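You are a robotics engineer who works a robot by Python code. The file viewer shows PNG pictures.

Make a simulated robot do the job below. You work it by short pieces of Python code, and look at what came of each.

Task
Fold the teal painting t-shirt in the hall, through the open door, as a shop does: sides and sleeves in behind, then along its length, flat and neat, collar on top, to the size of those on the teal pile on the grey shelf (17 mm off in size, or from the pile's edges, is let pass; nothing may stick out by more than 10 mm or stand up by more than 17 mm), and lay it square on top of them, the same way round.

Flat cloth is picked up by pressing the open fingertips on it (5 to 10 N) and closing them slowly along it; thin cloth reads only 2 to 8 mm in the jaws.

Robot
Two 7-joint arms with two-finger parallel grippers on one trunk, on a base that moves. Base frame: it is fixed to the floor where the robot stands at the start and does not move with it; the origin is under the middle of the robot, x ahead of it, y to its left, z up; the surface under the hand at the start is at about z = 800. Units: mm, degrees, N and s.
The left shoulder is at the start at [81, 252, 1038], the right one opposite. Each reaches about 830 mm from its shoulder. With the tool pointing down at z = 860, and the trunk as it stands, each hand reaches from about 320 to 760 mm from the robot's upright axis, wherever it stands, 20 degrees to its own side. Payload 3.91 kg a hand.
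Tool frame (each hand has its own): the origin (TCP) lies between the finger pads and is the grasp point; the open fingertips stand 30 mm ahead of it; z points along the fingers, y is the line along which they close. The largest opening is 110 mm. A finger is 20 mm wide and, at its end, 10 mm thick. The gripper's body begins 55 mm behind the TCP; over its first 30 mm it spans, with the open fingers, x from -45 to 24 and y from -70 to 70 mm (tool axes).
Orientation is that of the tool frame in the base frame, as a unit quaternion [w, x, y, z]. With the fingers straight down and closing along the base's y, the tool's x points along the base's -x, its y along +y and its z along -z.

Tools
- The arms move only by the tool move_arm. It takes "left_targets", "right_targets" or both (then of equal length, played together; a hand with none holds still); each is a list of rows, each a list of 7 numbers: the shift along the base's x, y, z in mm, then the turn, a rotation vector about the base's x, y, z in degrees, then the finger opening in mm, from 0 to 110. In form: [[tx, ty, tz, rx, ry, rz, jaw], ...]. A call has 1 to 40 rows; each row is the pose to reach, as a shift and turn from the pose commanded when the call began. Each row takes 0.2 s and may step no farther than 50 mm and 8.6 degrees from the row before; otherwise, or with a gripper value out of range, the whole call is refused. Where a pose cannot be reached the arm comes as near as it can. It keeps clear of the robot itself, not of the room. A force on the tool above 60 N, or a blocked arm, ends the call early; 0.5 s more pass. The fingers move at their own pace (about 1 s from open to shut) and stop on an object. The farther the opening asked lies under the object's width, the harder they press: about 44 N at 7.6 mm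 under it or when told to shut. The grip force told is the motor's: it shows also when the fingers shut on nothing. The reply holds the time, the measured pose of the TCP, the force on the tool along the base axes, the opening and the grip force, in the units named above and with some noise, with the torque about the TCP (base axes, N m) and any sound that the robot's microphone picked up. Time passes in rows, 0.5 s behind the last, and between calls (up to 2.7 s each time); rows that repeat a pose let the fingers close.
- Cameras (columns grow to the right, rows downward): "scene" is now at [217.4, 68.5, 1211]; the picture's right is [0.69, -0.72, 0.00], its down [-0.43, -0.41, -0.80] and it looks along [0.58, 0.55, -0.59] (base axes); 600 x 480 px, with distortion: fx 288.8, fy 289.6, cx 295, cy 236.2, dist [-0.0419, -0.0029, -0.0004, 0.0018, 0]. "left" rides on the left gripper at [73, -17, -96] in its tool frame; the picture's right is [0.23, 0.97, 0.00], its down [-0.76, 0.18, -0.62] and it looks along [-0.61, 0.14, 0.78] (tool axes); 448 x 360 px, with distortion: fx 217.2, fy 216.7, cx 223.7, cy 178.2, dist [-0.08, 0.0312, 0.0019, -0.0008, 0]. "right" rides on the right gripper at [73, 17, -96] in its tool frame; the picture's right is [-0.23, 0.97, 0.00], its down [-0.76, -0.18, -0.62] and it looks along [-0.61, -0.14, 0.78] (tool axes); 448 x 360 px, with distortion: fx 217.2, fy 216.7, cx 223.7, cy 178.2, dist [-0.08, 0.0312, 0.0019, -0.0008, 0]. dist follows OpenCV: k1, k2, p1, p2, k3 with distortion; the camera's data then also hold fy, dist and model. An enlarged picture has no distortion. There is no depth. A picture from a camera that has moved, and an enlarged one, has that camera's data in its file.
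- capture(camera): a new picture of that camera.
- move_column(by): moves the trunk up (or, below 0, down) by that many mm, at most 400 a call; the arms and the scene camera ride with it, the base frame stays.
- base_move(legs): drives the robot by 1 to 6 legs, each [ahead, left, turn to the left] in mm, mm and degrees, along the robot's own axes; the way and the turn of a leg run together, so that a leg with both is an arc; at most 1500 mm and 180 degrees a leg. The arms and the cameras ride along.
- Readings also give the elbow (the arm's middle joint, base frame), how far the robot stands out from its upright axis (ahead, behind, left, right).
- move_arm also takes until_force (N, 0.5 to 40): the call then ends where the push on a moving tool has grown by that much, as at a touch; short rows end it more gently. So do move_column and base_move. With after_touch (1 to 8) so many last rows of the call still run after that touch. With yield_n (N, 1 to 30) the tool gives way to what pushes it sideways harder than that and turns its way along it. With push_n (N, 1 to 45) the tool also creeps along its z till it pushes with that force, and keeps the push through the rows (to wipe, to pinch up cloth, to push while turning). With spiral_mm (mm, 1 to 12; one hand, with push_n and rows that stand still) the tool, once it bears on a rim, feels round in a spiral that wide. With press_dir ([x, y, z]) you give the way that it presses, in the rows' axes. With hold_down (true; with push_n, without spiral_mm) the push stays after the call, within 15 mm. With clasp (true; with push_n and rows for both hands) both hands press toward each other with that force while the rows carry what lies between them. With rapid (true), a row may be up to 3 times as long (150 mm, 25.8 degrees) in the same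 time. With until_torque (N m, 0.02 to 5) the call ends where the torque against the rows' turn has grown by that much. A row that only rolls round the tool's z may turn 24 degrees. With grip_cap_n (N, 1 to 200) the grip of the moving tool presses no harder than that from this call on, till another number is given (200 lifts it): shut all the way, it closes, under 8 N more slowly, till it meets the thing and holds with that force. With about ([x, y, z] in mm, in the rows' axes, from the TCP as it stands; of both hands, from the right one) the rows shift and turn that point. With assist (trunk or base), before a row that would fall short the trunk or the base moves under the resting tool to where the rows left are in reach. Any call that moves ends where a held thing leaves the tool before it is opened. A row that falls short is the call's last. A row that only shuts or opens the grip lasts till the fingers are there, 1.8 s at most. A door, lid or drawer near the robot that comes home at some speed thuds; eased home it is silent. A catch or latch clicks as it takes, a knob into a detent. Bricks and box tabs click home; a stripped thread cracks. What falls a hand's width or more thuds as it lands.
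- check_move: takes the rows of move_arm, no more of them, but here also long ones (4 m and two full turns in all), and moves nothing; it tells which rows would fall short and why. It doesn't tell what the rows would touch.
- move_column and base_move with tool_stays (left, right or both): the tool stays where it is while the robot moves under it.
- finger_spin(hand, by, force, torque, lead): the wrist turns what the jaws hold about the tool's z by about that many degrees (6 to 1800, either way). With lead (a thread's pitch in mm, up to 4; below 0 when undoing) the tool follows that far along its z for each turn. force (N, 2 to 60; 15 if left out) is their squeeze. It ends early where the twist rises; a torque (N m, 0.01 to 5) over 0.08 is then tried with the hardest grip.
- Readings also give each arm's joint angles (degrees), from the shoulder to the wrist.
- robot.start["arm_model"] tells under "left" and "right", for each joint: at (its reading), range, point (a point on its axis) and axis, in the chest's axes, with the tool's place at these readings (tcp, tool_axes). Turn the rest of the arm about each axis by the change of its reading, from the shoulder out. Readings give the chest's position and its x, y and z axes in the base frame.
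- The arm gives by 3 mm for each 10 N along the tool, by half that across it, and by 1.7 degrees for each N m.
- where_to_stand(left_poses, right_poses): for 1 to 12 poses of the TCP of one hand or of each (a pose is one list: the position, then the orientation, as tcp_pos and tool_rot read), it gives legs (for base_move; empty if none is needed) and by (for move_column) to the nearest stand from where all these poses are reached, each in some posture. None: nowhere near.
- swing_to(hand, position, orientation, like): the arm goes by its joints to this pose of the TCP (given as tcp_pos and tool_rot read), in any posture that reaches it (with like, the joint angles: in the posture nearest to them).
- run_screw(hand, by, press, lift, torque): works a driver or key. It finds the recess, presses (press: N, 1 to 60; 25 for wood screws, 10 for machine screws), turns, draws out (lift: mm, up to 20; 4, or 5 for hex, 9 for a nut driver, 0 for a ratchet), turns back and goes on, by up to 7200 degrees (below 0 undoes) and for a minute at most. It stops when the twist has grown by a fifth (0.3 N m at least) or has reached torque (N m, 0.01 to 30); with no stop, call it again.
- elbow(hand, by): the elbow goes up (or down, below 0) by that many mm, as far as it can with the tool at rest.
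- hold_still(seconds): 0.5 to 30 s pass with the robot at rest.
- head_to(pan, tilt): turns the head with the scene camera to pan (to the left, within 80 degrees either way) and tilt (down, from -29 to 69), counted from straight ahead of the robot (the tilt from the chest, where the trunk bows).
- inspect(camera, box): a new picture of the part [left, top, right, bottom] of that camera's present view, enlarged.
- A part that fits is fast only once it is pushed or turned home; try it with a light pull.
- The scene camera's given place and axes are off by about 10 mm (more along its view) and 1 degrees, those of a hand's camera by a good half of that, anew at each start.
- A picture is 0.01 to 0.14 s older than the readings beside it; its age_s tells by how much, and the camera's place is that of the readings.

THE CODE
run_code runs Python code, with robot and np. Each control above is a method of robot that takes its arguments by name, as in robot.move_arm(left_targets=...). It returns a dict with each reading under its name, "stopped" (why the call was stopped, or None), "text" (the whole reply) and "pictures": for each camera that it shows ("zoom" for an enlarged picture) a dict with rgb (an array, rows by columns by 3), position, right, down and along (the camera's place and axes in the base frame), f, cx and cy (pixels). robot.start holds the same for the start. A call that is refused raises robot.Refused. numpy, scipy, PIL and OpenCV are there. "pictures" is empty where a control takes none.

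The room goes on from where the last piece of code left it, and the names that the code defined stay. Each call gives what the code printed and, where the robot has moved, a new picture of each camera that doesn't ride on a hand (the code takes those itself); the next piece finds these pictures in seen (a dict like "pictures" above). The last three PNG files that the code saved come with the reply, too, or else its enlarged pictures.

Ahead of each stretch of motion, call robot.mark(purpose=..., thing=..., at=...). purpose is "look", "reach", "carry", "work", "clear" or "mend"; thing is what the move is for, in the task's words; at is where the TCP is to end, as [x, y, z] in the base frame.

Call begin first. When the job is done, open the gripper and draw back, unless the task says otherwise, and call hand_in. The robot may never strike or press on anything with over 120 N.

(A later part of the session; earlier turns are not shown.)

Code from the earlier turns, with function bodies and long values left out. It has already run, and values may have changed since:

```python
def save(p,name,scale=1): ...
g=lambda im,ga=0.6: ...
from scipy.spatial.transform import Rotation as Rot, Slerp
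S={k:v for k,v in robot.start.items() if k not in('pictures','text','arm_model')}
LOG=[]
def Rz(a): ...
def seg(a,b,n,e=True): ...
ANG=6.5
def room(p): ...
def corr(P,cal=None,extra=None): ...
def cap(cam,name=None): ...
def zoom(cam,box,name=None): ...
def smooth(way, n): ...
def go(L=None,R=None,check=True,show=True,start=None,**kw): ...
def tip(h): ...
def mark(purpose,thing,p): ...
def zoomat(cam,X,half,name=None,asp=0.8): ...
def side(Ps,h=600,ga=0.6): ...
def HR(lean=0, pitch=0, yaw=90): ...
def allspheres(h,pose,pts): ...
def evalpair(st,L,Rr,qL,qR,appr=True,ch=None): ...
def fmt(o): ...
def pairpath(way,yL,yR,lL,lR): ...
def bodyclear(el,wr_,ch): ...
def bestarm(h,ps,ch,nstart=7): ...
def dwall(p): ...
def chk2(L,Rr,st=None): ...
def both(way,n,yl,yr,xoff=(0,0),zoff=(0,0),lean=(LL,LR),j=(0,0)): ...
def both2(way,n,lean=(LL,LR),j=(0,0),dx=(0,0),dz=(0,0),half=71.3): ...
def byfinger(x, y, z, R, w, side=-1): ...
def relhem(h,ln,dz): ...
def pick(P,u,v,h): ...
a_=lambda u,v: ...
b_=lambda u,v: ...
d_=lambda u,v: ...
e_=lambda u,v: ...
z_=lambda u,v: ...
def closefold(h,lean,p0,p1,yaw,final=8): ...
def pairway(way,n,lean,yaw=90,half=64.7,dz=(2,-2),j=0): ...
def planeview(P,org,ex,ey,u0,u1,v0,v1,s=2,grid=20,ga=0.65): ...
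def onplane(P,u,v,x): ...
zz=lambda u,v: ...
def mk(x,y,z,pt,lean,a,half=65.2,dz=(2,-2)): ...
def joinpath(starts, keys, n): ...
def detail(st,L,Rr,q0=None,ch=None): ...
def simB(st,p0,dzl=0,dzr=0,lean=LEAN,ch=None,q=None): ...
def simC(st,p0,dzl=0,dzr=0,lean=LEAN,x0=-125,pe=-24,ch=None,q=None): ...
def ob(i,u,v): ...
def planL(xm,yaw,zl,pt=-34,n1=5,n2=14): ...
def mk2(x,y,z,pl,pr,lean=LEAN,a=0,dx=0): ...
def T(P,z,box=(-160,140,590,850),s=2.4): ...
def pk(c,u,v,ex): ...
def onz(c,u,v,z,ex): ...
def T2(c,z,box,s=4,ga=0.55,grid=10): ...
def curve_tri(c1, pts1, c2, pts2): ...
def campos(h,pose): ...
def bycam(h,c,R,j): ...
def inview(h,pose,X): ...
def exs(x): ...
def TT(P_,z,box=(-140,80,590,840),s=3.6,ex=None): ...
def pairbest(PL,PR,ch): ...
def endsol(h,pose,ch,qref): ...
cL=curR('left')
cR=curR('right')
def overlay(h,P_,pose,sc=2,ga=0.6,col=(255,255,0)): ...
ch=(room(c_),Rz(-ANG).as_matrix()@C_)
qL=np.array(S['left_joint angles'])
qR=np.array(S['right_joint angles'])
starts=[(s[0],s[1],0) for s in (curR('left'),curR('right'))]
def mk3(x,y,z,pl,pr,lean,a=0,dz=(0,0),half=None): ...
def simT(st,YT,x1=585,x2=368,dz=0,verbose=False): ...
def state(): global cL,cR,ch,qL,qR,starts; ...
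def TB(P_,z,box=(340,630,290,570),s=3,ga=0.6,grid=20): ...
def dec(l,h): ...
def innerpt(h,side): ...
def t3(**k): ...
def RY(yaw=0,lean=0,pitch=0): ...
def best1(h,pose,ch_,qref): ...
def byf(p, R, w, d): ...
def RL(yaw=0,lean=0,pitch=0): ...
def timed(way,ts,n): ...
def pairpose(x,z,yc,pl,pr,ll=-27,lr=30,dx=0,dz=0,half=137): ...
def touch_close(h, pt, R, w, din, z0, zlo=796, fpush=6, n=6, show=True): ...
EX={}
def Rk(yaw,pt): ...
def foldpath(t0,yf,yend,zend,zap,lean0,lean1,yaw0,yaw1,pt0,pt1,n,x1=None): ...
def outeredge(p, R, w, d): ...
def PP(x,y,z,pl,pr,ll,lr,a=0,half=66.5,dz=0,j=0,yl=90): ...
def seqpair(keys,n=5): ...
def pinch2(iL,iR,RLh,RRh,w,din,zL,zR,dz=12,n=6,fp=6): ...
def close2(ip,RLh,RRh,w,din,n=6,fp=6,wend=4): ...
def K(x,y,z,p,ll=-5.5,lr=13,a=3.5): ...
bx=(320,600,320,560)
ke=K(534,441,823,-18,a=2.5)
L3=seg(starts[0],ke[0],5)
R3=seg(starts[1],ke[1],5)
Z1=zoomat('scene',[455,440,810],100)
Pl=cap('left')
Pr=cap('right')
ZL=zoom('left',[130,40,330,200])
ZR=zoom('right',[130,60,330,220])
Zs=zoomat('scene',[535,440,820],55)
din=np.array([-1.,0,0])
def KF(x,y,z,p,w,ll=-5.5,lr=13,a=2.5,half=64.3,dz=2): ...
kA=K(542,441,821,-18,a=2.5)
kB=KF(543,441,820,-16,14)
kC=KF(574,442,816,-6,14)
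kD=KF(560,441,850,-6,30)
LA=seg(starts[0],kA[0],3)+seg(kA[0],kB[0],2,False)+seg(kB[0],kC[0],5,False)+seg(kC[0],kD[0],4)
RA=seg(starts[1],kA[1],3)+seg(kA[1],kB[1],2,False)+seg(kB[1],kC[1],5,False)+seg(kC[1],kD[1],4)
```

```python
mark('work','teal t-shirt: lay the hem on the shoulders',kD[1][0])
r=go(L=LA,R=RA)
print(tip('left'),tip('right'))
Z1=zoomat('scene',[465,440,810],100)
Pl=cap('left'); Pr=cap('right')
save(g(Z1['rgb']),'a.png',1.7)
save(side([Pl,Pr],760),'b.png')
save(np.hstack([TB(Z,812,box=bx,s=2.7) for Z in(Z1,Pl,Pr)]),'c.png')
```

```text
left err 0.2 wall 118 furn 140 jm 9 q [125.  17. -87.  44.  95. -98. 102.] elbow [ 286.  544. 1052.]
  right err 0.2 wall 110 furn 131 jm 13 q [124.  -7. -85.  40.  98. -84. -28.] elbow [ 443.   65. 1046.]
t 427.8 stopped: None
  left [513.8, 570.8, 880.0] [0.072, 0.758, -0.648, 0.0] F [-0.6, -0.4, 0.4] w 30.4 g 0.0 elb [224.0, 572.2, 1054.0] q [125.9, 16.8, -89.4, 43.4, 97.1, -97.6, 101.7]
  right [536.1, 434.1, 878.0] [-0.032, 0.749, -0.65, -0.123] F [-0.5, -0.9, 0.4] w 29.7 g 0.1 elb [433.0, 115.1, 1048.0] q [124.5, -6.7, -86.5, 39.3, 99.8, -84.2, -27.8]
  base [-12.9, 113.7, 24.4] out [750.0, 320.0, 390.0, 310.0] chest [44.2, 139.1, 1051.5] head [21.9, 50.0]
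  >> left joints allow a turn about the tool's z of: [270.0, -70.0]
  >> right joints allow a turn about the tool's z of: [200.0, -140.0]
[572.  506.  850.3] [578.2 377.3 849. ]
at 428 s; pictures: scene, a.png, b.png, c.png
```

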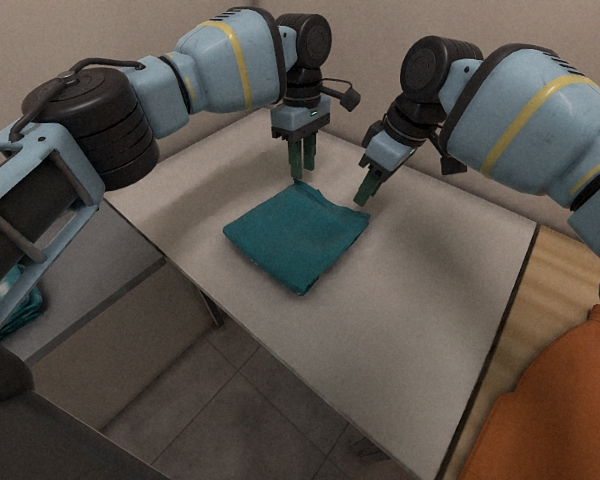

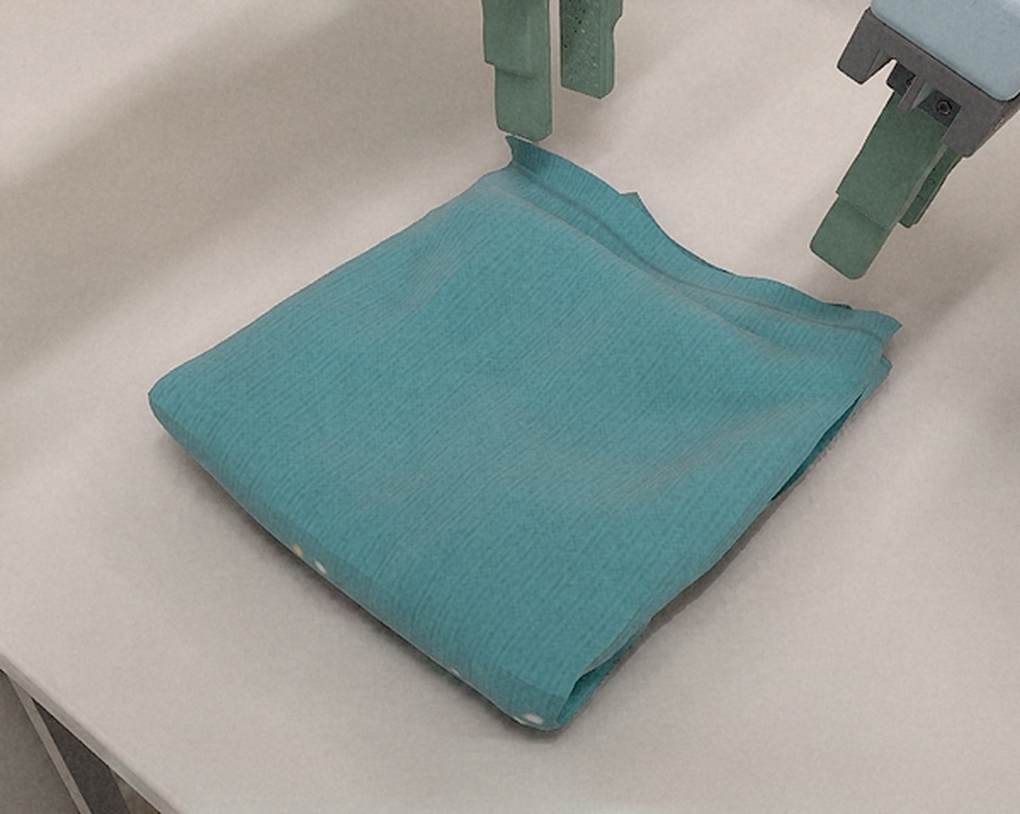

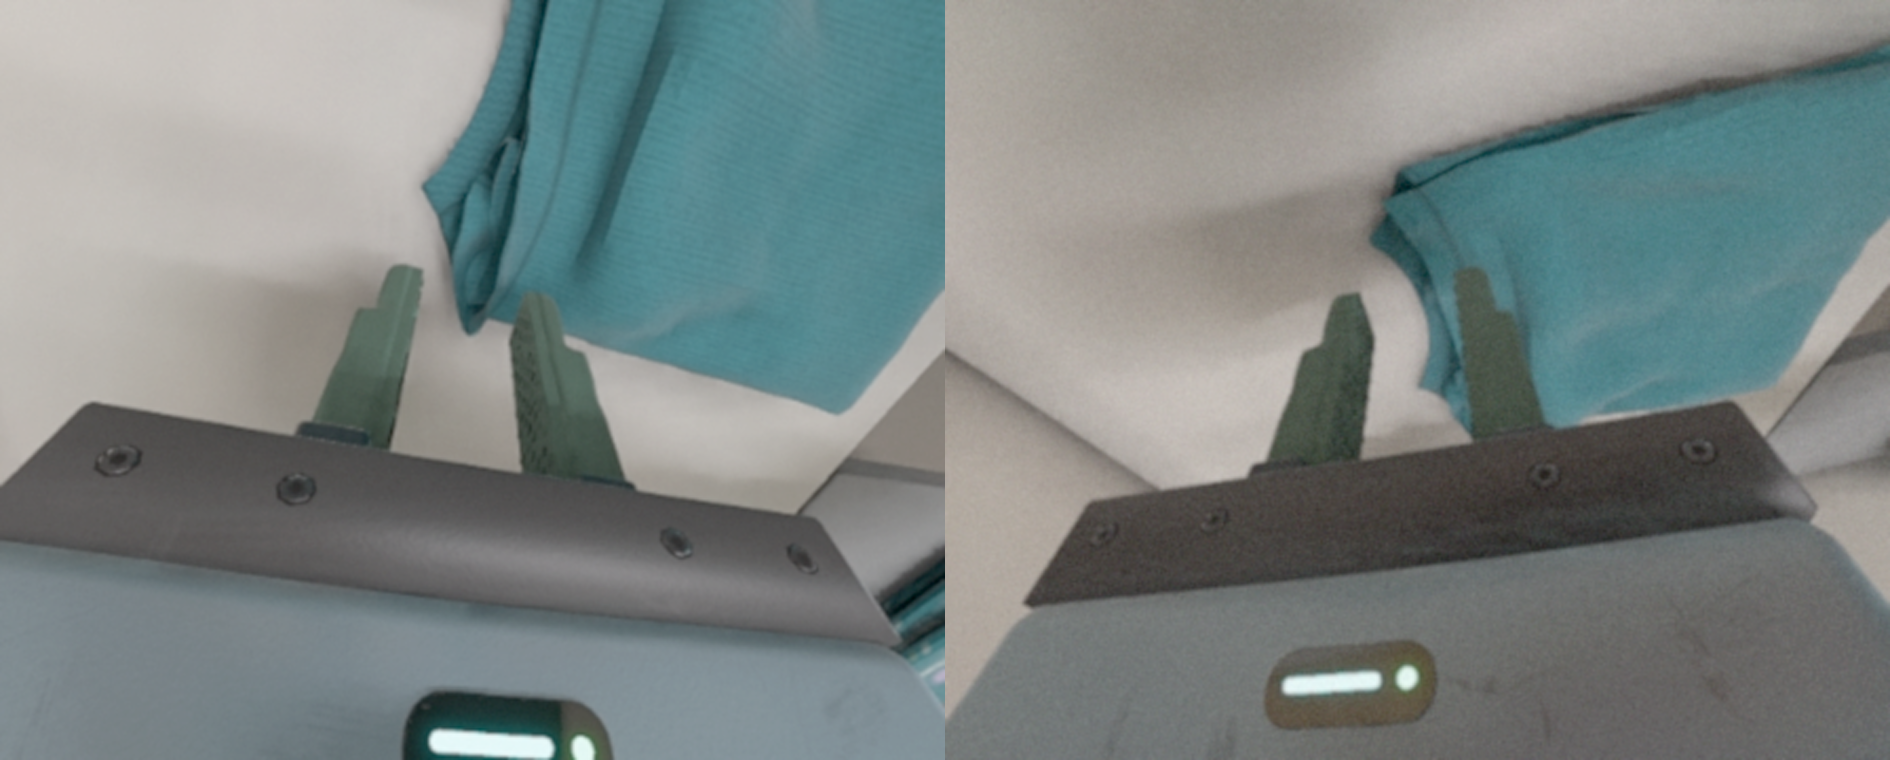

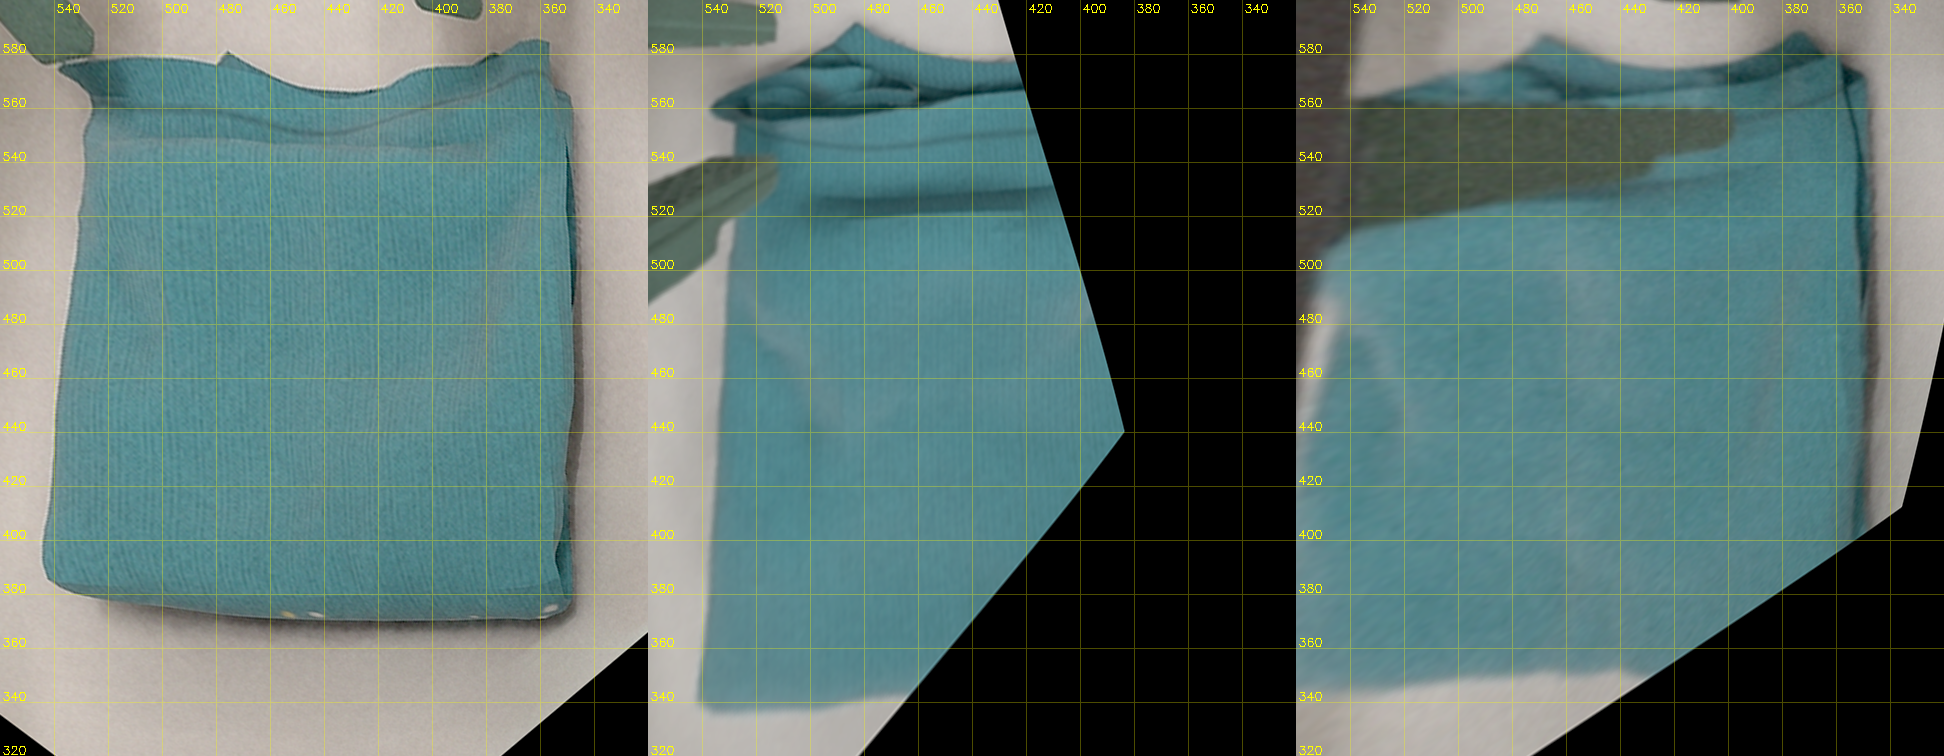

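```python
pw=None
for i,l in enumerate(LOG):
    if 'left_width' not in l: continue
    w=(l['left_width'],l['right_width']); gf=(l['left_grasp_force'],l['right_grasp_force'])
    if pw is not None:
        for k,h in enumerate(('left','right')):
            if gf[k]>8 and (pw[1][k]<8):
                p=room(l[h+'_tcp_pos']); q=l[h+'_tool_rot']; R_=Rz(-ANG)*Rot.from_quat([q[1],q[2],q[3],q[0]]); t=p+R_.apply([0,0,30])
                nx=[m[h+'_width'] for m in LOG[i+1:i+4] if h+'_width' in m]
                print(i,l['time_s'],h,'w0',pw[0][k],'->',w[k],nx,'g',gf[k],'tip',np.round(t),'z',np.round(R_.apply([0,0,1]),2),'y',np.round(R_.apply([0,1,0]),2),'F',l[h+'_wrist_force'],'T',l[h+'_ft_torque'])
    pw=(w,gf)
```

```text
15 43.9 left w0 30.1 -> 3.5 [3.1, 32.2, 32.2] g 43.9 tip [317. 300. 801.] z [ 0. -0. -1.] y [ 0.  1. -0.] F [1.1, -1.3, 7.1] T [0.09, -0.01, 0.01]
22 67.0 left w0 26.2 -> 4.9 [4.5, 30.4, 30.4] g 11.9 tip [323. 569. 803.] z [ 0.  0. -1.] y [0. 1. 0.] F [-0.3, 0.6, 5.8] T [-0.02, 0.01, 0.0]
31 95.2 left w0 33.6 -> 2.4 [2.4, 2.4, 42.7] g 22.9 tip [341. 515. 807.] z [ 0.  -0.1 -1. ] y [-1. -0. -0.] F [-2.2, -1.2, 9.0] T [0.04, 0.05, 0.03]
31 95.2 right w0 33.6 -> 3.8 [3.8, 3.8, 44.1] g 23.5 tip [334. 372. 804.] z [-0.   0.2 -1. ] y [-1.  0.  0.] F [-2.0, -0.6, 7.4] T [0.12, -0.01, -0.02]
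41 121.8 left w0 38.1 -> 6.3 [5.9, 5.9, 5.6] g 20.6 tip [500. 496. 816.] z [-0.   0.1 -1. ] y [-1.   0.1  0.1] F [0.1, 0.0, 4.7] T [-0.02, -0.05, 0.01]
41 121.8 right w0 40.9 -> 7.0 [7.0, 7.0, 6.3] g 17.2 tip [493. 368. 812.] z [-0.1  0.4 -0.9] y [-1.   0.1  0.1] F [-1.9, -1.3, 4.0] T [0.26, -0.05, -0.05]
55 177.4 left w0 46.5 -> 4.9 [4.9, 4.9, 4.9] g 19.6 tip [ 87. 778. 874.] z [-0.6  0.3 -0.8] y [-0.8 -0.   0.6] F [0.0, -0.3, 0.7] T [0.01, -0.01, 0.0]
55 177.4 right w0 46.2 -> 5.9 [5.2, 5.2, 5.2] g 20.0 tip [ 92. 649. 876.] z [-0.5  0.6 -0.6] y [-0.8 -0.   0.7] F [0.8, -3.0, -1.0] T [0.34, 0.15, -0.18]
62 203.4 left w0 34.6 -> 2.4 [2.8, 2.8, 2.8] g 43.2 tip [557. 432. 807.] z [-0.1 -0.  -1. ] y [-1.  -0.   0.1] F [0.2, 0.0, 5.0] T [0.07, 0.01, 0.0]
67 212.0 right w0 30.1 -> 1.8 [1.8, 39.2, 39.2] g 44.4 tip [541. 434. 800.] z [-0.1  0.1 -1. ] y [-1.  -0.   0.1] F [-0.7, 0.6, 5.7] T [0.04, 0.03, -0.02]
73 229.6 right w0 39.2 -> 3.8 [3.8, 29.7, 3.8] g 12.6 tip [403. 490. 819.] z [ 0.  0. -1.] y [0.1 1.  0. ] F [0.1, -0.1, 0.5] T [0.02, 0.01, 0.0]
76 235.8 right w0 29.7 -> 3.8 [3.8, 35.0, 37.8] g 19.9 tip [397. 494. 821.] z [ 0.  0. -1.] y [0.1 1.  0. ] F [0.0, -0.3, 0.3] T [0.05, 0.01, 0.01]
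80 247.0 right w0 37.8 -> 2.8 [2.8, 2.8, 2.8] g 18.3 tip [483. 406. 821.] z [-0.2 -0.3 -0.9] y [ 0.5  0.8 -0.4] F [0.7, 1.0, 1.4] T [-0.06, 0.05, -0.01]
84 259.7 left w0 39.2 -> 3.5 [3.5, 3.5, 3.5] g 17.9 tip [448. 483. 822.] z [-0.1  0.3 -0.9] y [-0.3  0.9  0.4] F [-0.2, 0.1, 0.6] T [-0.02, -0.03, 0.02]
91 294.9 right w0 37.8 -> 2.1 [2.1, 2.1, 2.1] g 17.3 tip [519. 290. 817.] z [ 0.   0.4 -0.9] y [0.  0.9 0.4] F [-0.6, -1.5, -0.5] T [0.23, -0.06, -0.04]
93 298.4 left w0 43.4 -> 3.1 [2.8, 3.1, 2.8] g 18.5 tip [533. 553. 808.] z [ 0.  0. -1.] y [-0.5  0.9  0. ] F [0.0, -0.6, 4.6] T [0.04, -0.05, 0.01]
99 319.3 right w0 35.0 -> 0.0 [34.3, 34.3, 1.8] g 22.8 tip [576. 664. 835.] z [ 0.1  0.  -1. ] y [-0.3  0.9  0. ] F [-0.1, -0.1, -0.1] T [0.02, -0.02, 0.0]
102 324.4 right w0 34.3 -> 1.8 [1.8, 1.8, 33.9] g 19.9 tip [588. 662. 801.] z [ 0.1  0.  -1. ] y [-0.1  1.  -0. ] F [-0.5, -1.0, 5.9] T [-0.1, 0.05, 0.01]
106 349.0 left w0 29.4 -> 0.0 [0.0, 0.0, 0.0] g 18.0 tip [325. 431. 885.] z [ 0. -0. -1.] y [ 0.1  1.  -0. ] F [-0.2, -0.3, 0.0] T [0.05, -0.02, 0.0]
117 373.3 left w0 34.3 -> 2.4 [2.4, 2.4, 2.4] g 18.5 tip [338. 300. 802.] z [ 0.  0. -1.] y [-0.1  1.   0. ] F [-0.1, -0.6, 5.6] T [0.13, 0.02, 0.02]
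124 386.8 right w0 40.6 -> 2.8 [3.1, 32.5, 32.5] g 44.4 tip [616. 235. 801.] z [-0.  0. -1.] y [-0.1  1.   0. ] F [-0.1, 0.1, 7.1] T [0.08, 0.07, -0.01]
132 409.1 left w0 31.8 -> 3.1 [3.1, 3.1, 3.1] g 18.9 tip [318. 498. 805.] z [ 0.1 -0.1 -1. ] y [-1.  -0.1 -0.1] F [-1.9, -0.8, 7.4] T [0.04, -0.06, 0.02]
132 409.1 right w0 32.5 -> 3.8 [3.5, 3.5, 3.5] g 19.7 tip [327. 369. 804.] z [ 0.1  0.2 -1. ] y [-1.  -0.1 -0.1] F [-0.2, -1.2, 6.4] T [0.2, -0.17, -0.01]
at 428 s; pictures: none, as the robot has not moved
```

```python
ZL=zoom('left',[170,40,320,180]); ZR=zoom('right',[170,60,320,220]); Zs=zoomat('scene',[560,440,815],55)
save(side([ZL,ZR],900),'a.png'); save(g(Zs['rgb']),'b.png',1.8)
print(ZL['rgb'].shape,ZR['rgb'].shape,Zs['rgb'].shape)
```

```text
(358, 448, 3) (358, 448, 3) (479, 600, 3)
at 428 s; pictures: b.png
```

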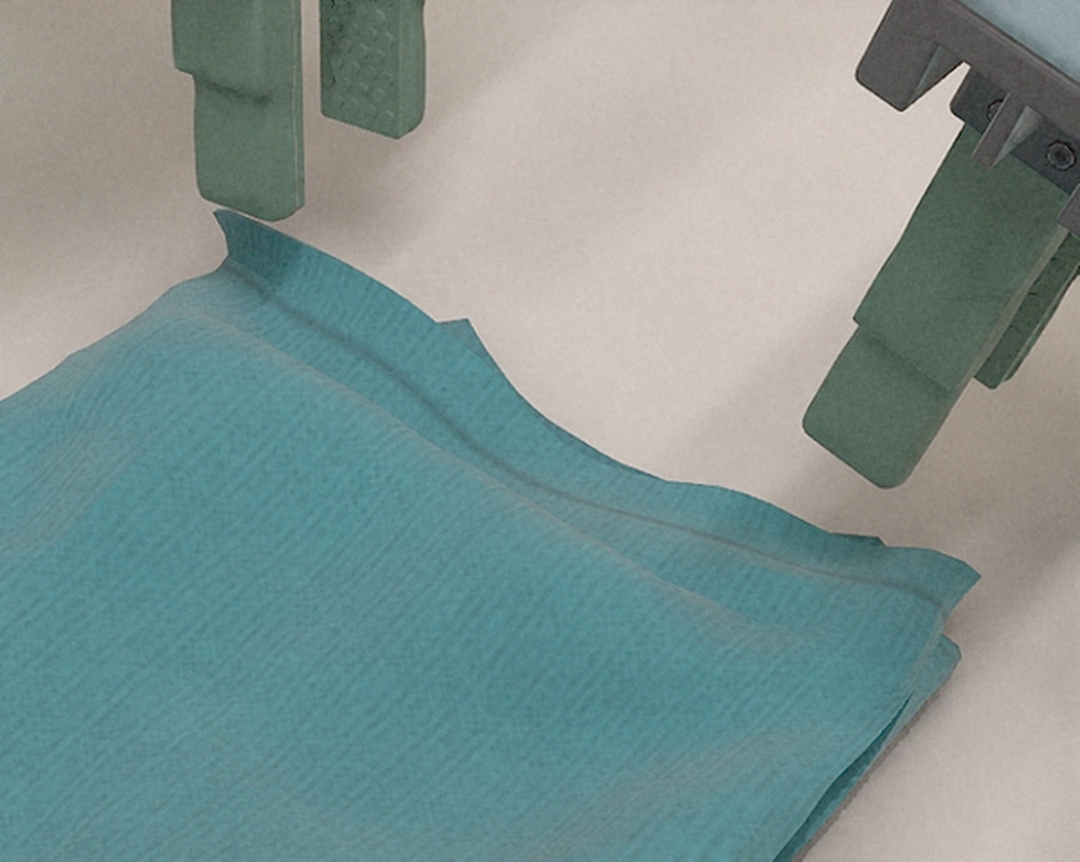

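```python
save(side([ZL,ZR],790),'a.png')
```

```text
at 428 s; pictures: a.png
```

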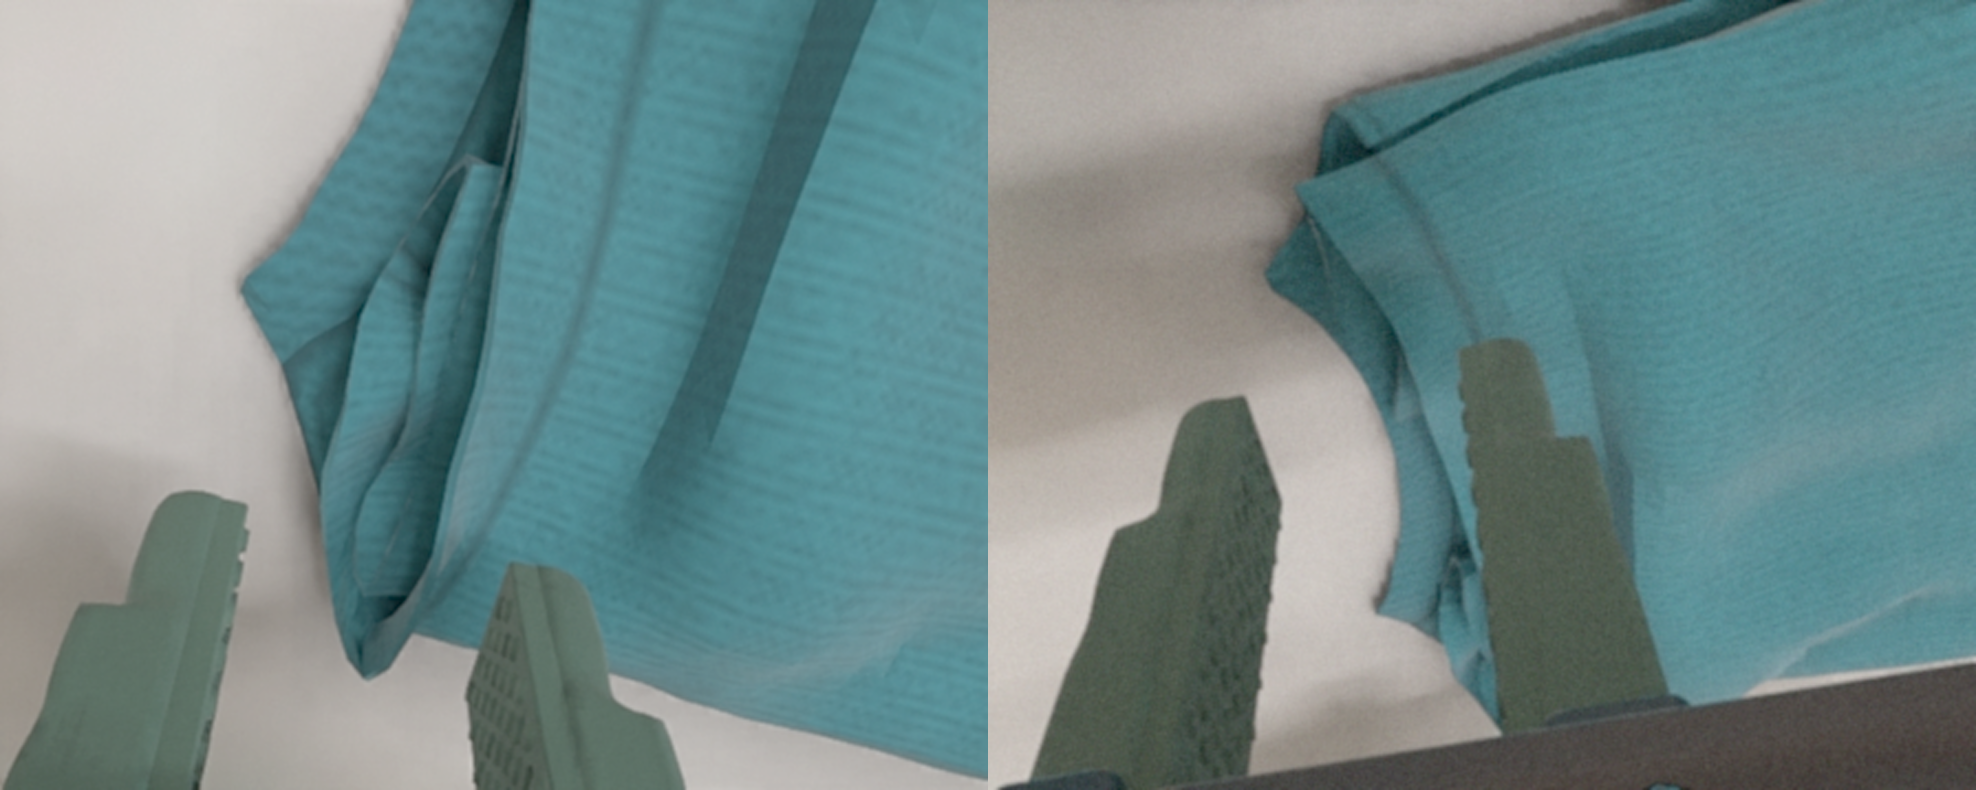

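```python
PZ={'l':(ZL,790),'r':(ZR,790),'s':(Zs,862)}
print('far collar',t3(l=(243,288),r=(1378-988,608),s=(467,320)),t3(l=(243,288),r=(1378-988,608)))
print('near collar',t3(r=(1266-988,275),s=(880,538)))
print('hem near',t3(r=(1296-988,187),s=(980,575)))
print('hem far',t3(l=(370,678),s=(217,211)))
print('near sh',t3(r=(1328-988,108),s=(960,655)))
for nm,c,u,v in[('far collar','l',243,288),('neck seam','l',282,365),('sh edge','l',300,420),('sh edge','l',318,490),('far collar','r',1378-988,608),('near collar','r',1266-988,275),('sh','r',1300-988,215),('sh','r',1320-988,160),('near sh','r',1328-988,108)]:
    print(nm,c,np.round(onz(c,u,v,800,EX),1),np.round(onz(c,u,v,803,EX),1))
for c in('scene','left','right'): print(c,np.round(room(corr(cap(c))['position'])))
```

```text
far collar (array([589.8, 483.9, 800.5]), array([1.9, 2.5, 1.9])) (array([589.1, 486.4, 797. ]), array([1.4, 1.4]))
near collar (array([589.2, 379.8, 802.9]), array([0.6, 0.6]))
hem near (array([579.7, 355.7, 817.4]), array([0.7, 0.7]))
hem far (array([562.5, 529. , 825.2]), array([1.6, 1.6]))
near sh (array([572.1, 352.4, 803.8]), array([0.5, 0.5]))
far collar l [590.6 485.6 800. ] [590.8 485.1 803. ]
neck seam l [582.7 494.8 800. ] [583.  494.1 803. ]
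sh edge l [578.2 502.2 800. ] [578.6 501.4 803. ]
sh edge l [572.8 512.4 800. ] [573.3 511.4 803. ]
far collar r [587.5 482.8 800. ] [587.3 479.  803. ]
near collar r [589.3 381.1 800. ] [589.1 379.1 803. ]
sh r [580.7 371.5 800. ] [580.6 369.7 803. ]
sh r [575.2 362.9 800. ] [575.2 361.2 803. ]
near sh r [572.  354.9 800. ] [572.1 353.4 803. ]
scene [ 212.  220. 1195.]
left [602. 451. 980.]
right [577. 275. 961.]
at 428 s; pictures: none, as the robot has not moved
```

```python
Zf0=zoomat('scene',[400,435,812],62); Zn0=zoomat('scene',[385,360,812],25)
Zp=zoom('scene',[0,240,100,340])
Zr0=zoom('right',[298,0,448,200]); Zl0=zoom('left',[298,60,448,210])
save(side([Zf0,Zn0],790),'a.png'); save(side([Zp,Zl0,Zr0],520),'b.png')
```

```text
at 428 s; pictures: a.png, b.png
```

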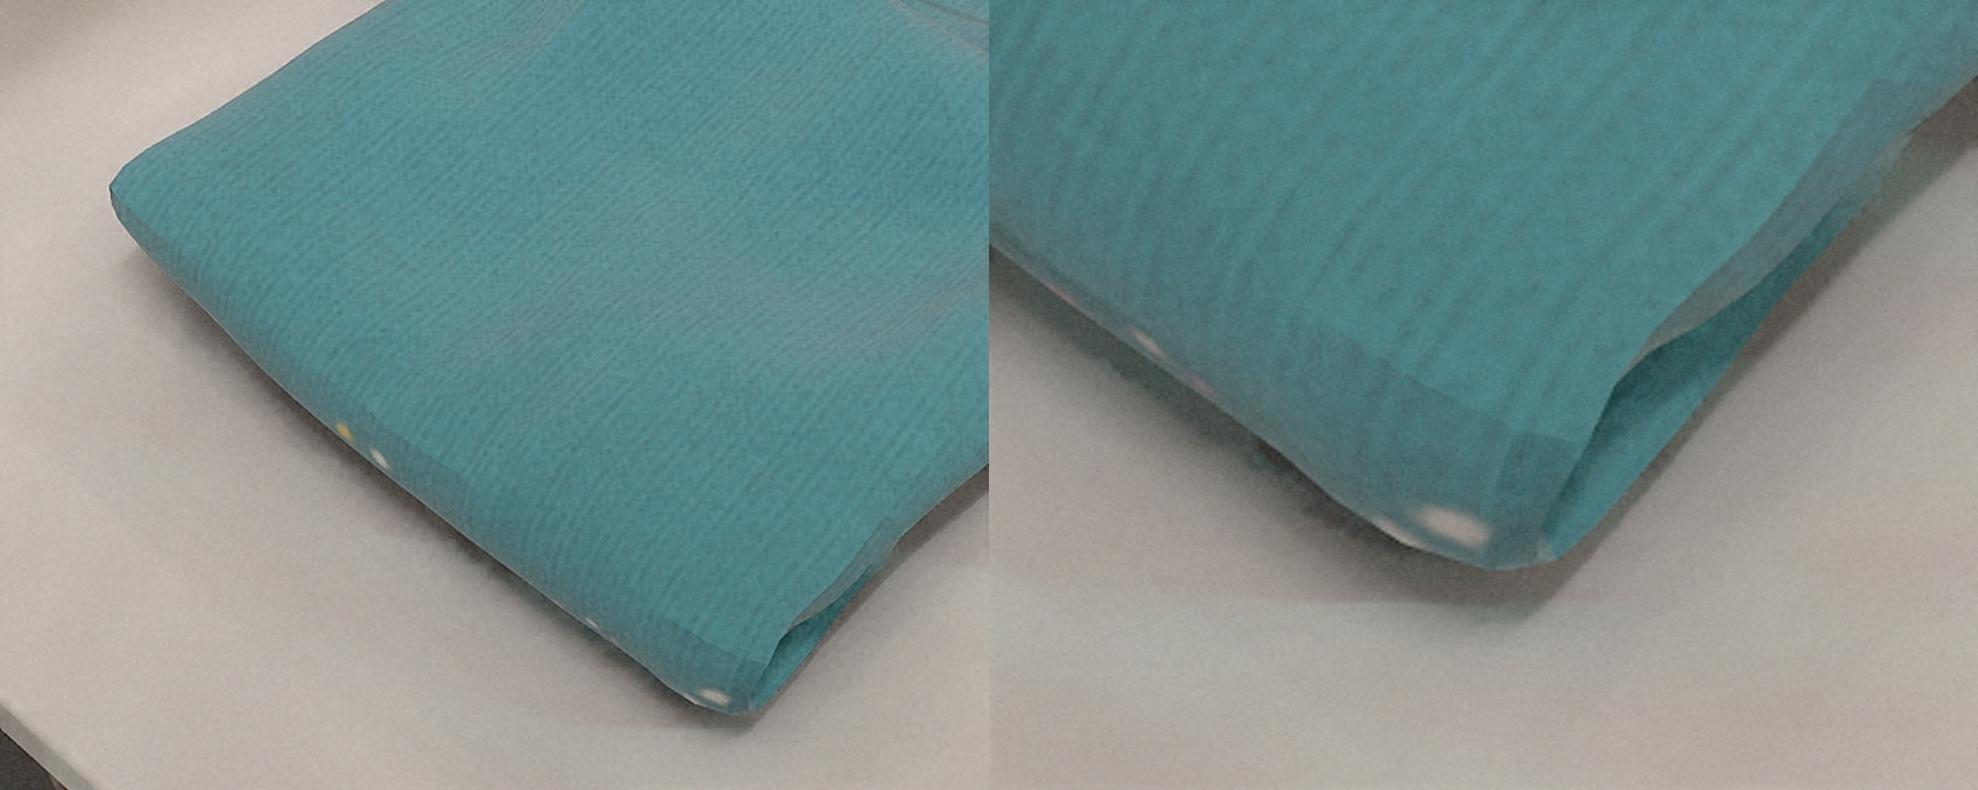

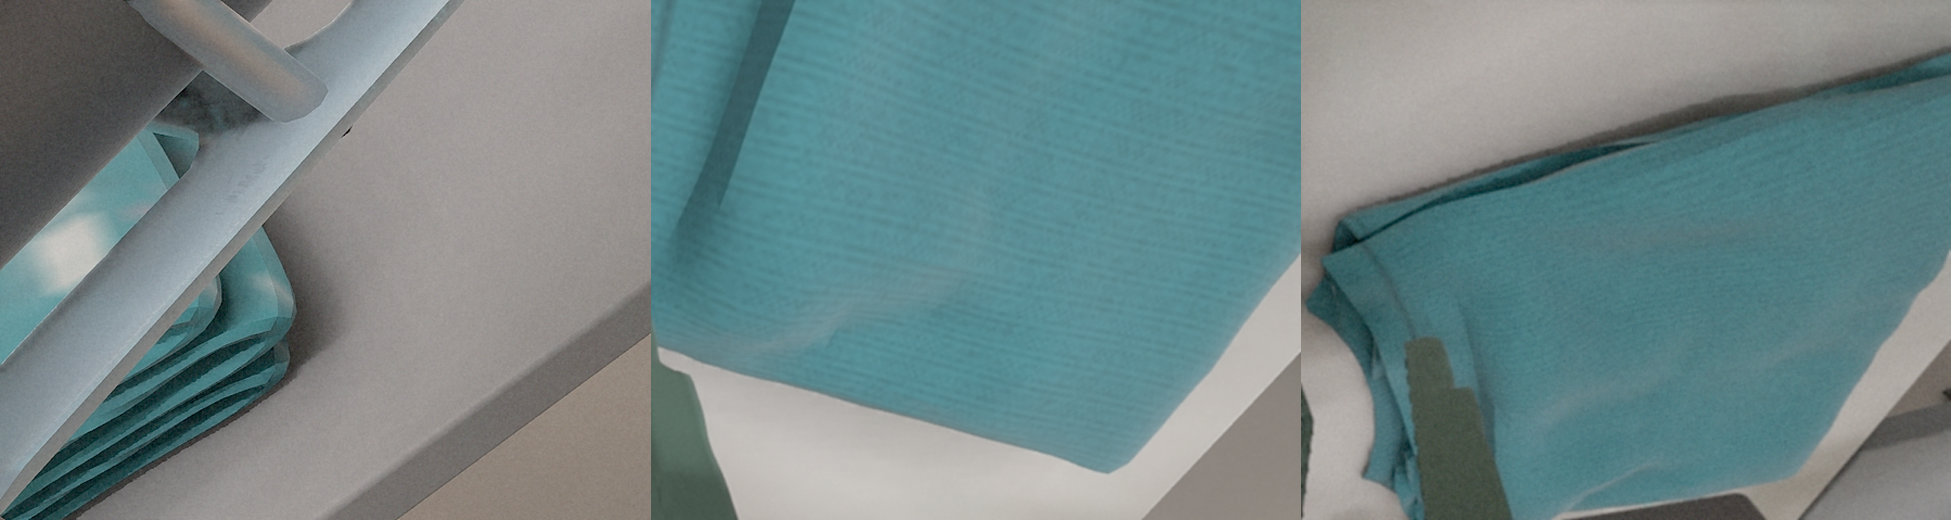

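```python
state()
def KC(x,y,z,p,w,ll=-7,lr=15,a=0,half=60,dz=2): return PP(x,y,z,p,p,ll,lr,a,half,dz,j=w)
k1=KC(480,440,866,-3,22); k2=KC(386,441,850,0,14)
L1=smooth([cL,k1[0],k2[0]],9); R1=smooth([cR,k1[1],k2[1]],9)
print(fmt(evalpair(None,L1,R1,qL,qR,False,ch)))
k3=KC(386,441,808,0,14); k4=KC(360,441,808,0,14)
print(fmt(evalpair(None,L1+[k3[0],k4[0]],R1+[k3[1],k4[1]],qL,qR,False,ch)))
Pl0,Pr0=Pl,Pr
mark('reach','teal t-shirt: the length fold',k3[1][0])
r=go(L=L1,R=R1)
Pl=cap('left'); Pr=cap('right')
save(side([Pl,Pr],760),'b.png')
save(np.hstack([TB(Z,812,box=bx,s=2.7) for Z in(Pl,Pr)]),'c.png')
for c in(Pl,Pr): print(np.round(room(corr(c)['position'])))
```

```text
l err 0 jm 18 wall 69 furn 116 body 198 | r err 0 jm 19 wall 132 furn 163 body 137 | pair 14
l err 0 jm 18 wall 61 furn 99 body 198 | r err 0 jm 19 wall 132 furn 139 body 137 | pair 14
  left err 0.0 wall 69 furn 116 jm 18 q [125.  55. -86. 110.  98. -90. 127.] elbow [ 123.  688. 1047.]
  right err 0.0 wall 135 furn 163 jm 19 q [128.   1. -91.  93.  89. -75.  21.] elbow [ 462.   25. 1067.]
t 430.2 stopped: None
  left [326.6, 545.1, 881.5] [0.041, 0.746, -0.663, 0.046] F [-0.1, -0.1, 0.6] w 13.6 g 0.0 elb [45.2, 697.2, 1044.0] q [123.2, 54.9, -84.9, 109.7, 97.2, -90.4, 127.3]
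  right [341.1, 415.7, 878.2] [-0.086, 0.74, -0.66, -0.097] F [-0.7, -1.4, 0.4] w 13.6 g 0.0 elb [454.8, 78.0, 1067.0] q [127.9, 0.8, -91.4, 92.5, 89.3, -74.4, 20.4]
  base [-12.9, 113.7, 24.4] out [560.0, 320.0, 580.0, 310.0] chest [43.7, 139.0, 1053.4] head [21.9, 50.0]
  >> left joints allow a turn about the tool's z of: [300.0, -40.0]
  >> right joints allow a turn about the tool's z of: [150.0, -190.0]
[400. 449. 986.]
[368. 276. 957.]
at 430 s; pictures: scene, b.png, c.png
```

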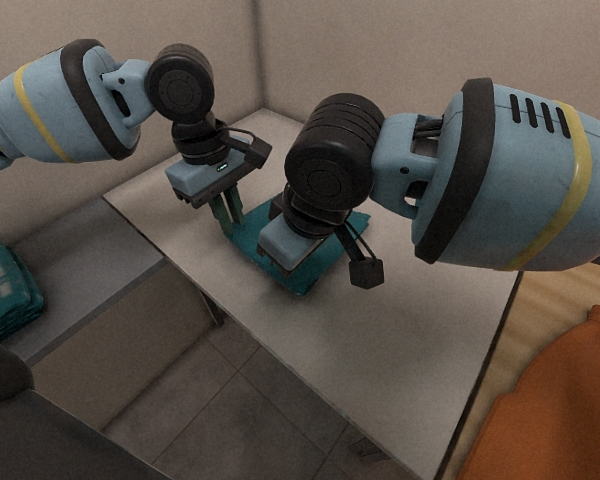

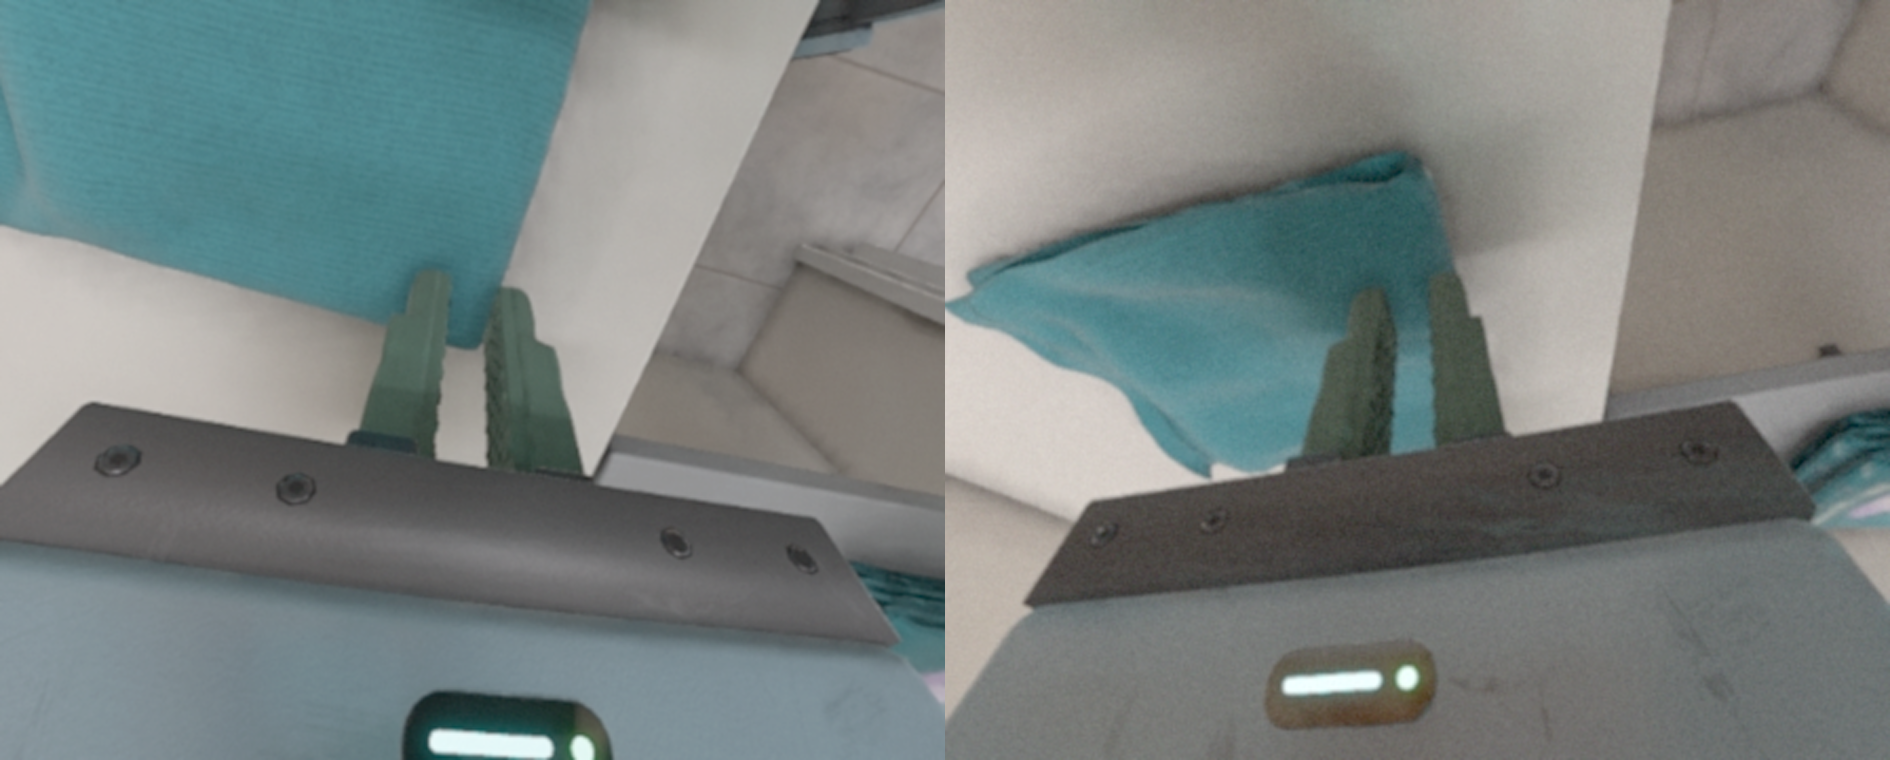

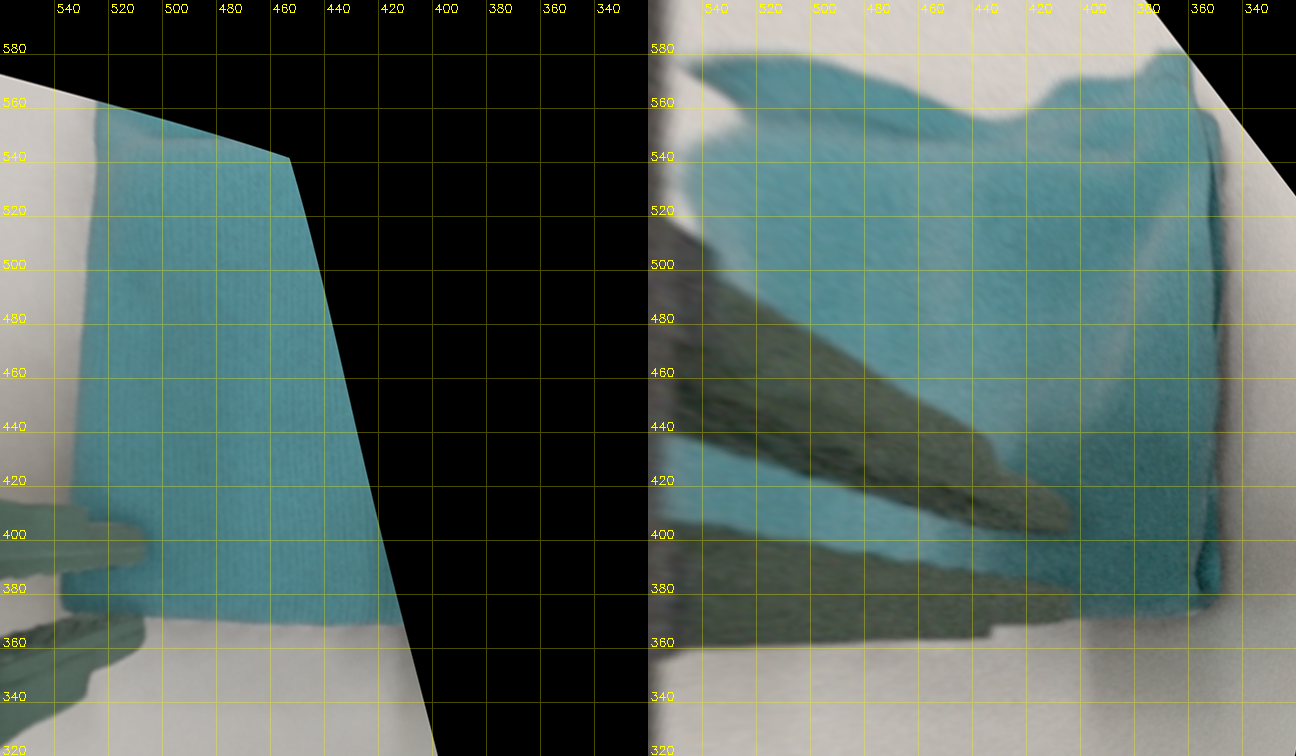

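```python
state()
ZRa=zoom('right',[140,40,260,136])
mark('work','teal t-shirt: press the length fold flat',KC(384,441,808,0,14)[1][0])
zs=[838,826,819,815,812,809,806,803]
r=go(L=[KC(384,441,z,0,14)[0] for z in zs],R=[KC(384,441,z,0,14)[1] for z in zs],until_force=8)
print(tip('left'),tip('right'),S['left_ft_torque'],S['right_ft_torque'])
Pl=cap('left'); Pr=cap('right')
save(side([Pl,Pr],760),'b.png')
```

```text
left err 0.2 wall 69 furn 95 jm 26 q [119.  55. -87. 110.  93. -86. 127.] elbow [ 120.  688. 1026.]
  right err 0.2 wall 252 furn 135 jm 24 q [124.   1. -95.  93.  85. -71.  21.] elbow [ 462.   27. 1043.]
t 433.2 stopped: stopped in row 8 (left hand): the force on the tool changed by as much as was asked; the commanded pose now lies on the row's line, as far along as the tool got
  left [324.7, 544.4, 842.1] [0.04, 0.746, -0.663, 0.047] F [-0.5, 0.5, 4.0] w 13.6 g 0.0 elb [42.0, 696.9, 1026.1] q [118.6, 55.3, -86.1, 110.3, 93.1, -86.6, 126.9]
  right [338.3, 413.5, 838.9] [-0.087, 0.74, -0.659, -0.098] F [-0.3, -1.0, 3.7] w 13.6 g 0.1 elb [455.9, 78.1, 1043.0] q [124.0, 0.8, -94.0, 93.2, 84.9, -72.0, 21.4]
  base [-12.9, 113.7, 24.4] out [550.0, 320.0, 580.0, 310.0] chest [43.2, 138.6, 1053.4] head [21.9, 50.0]
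  >> left joints allow a turn about the tool's z of: [290.0, -40.0]
  >> right joints allow a turn about the tool's z of: [150.0, -190.0]
  >> stopped in row 8 (left hand): the force on the tool changed by as much as was asked; the commanded pose now lies on the row's line, as far along as the tool got
[384.3 500.4 812.3] [382.9 380.3 809.9] [0.05, -0.09, 0.01] [0.14, -0.1, -0.03]
at 433 s; pictures: scene, b.png
```

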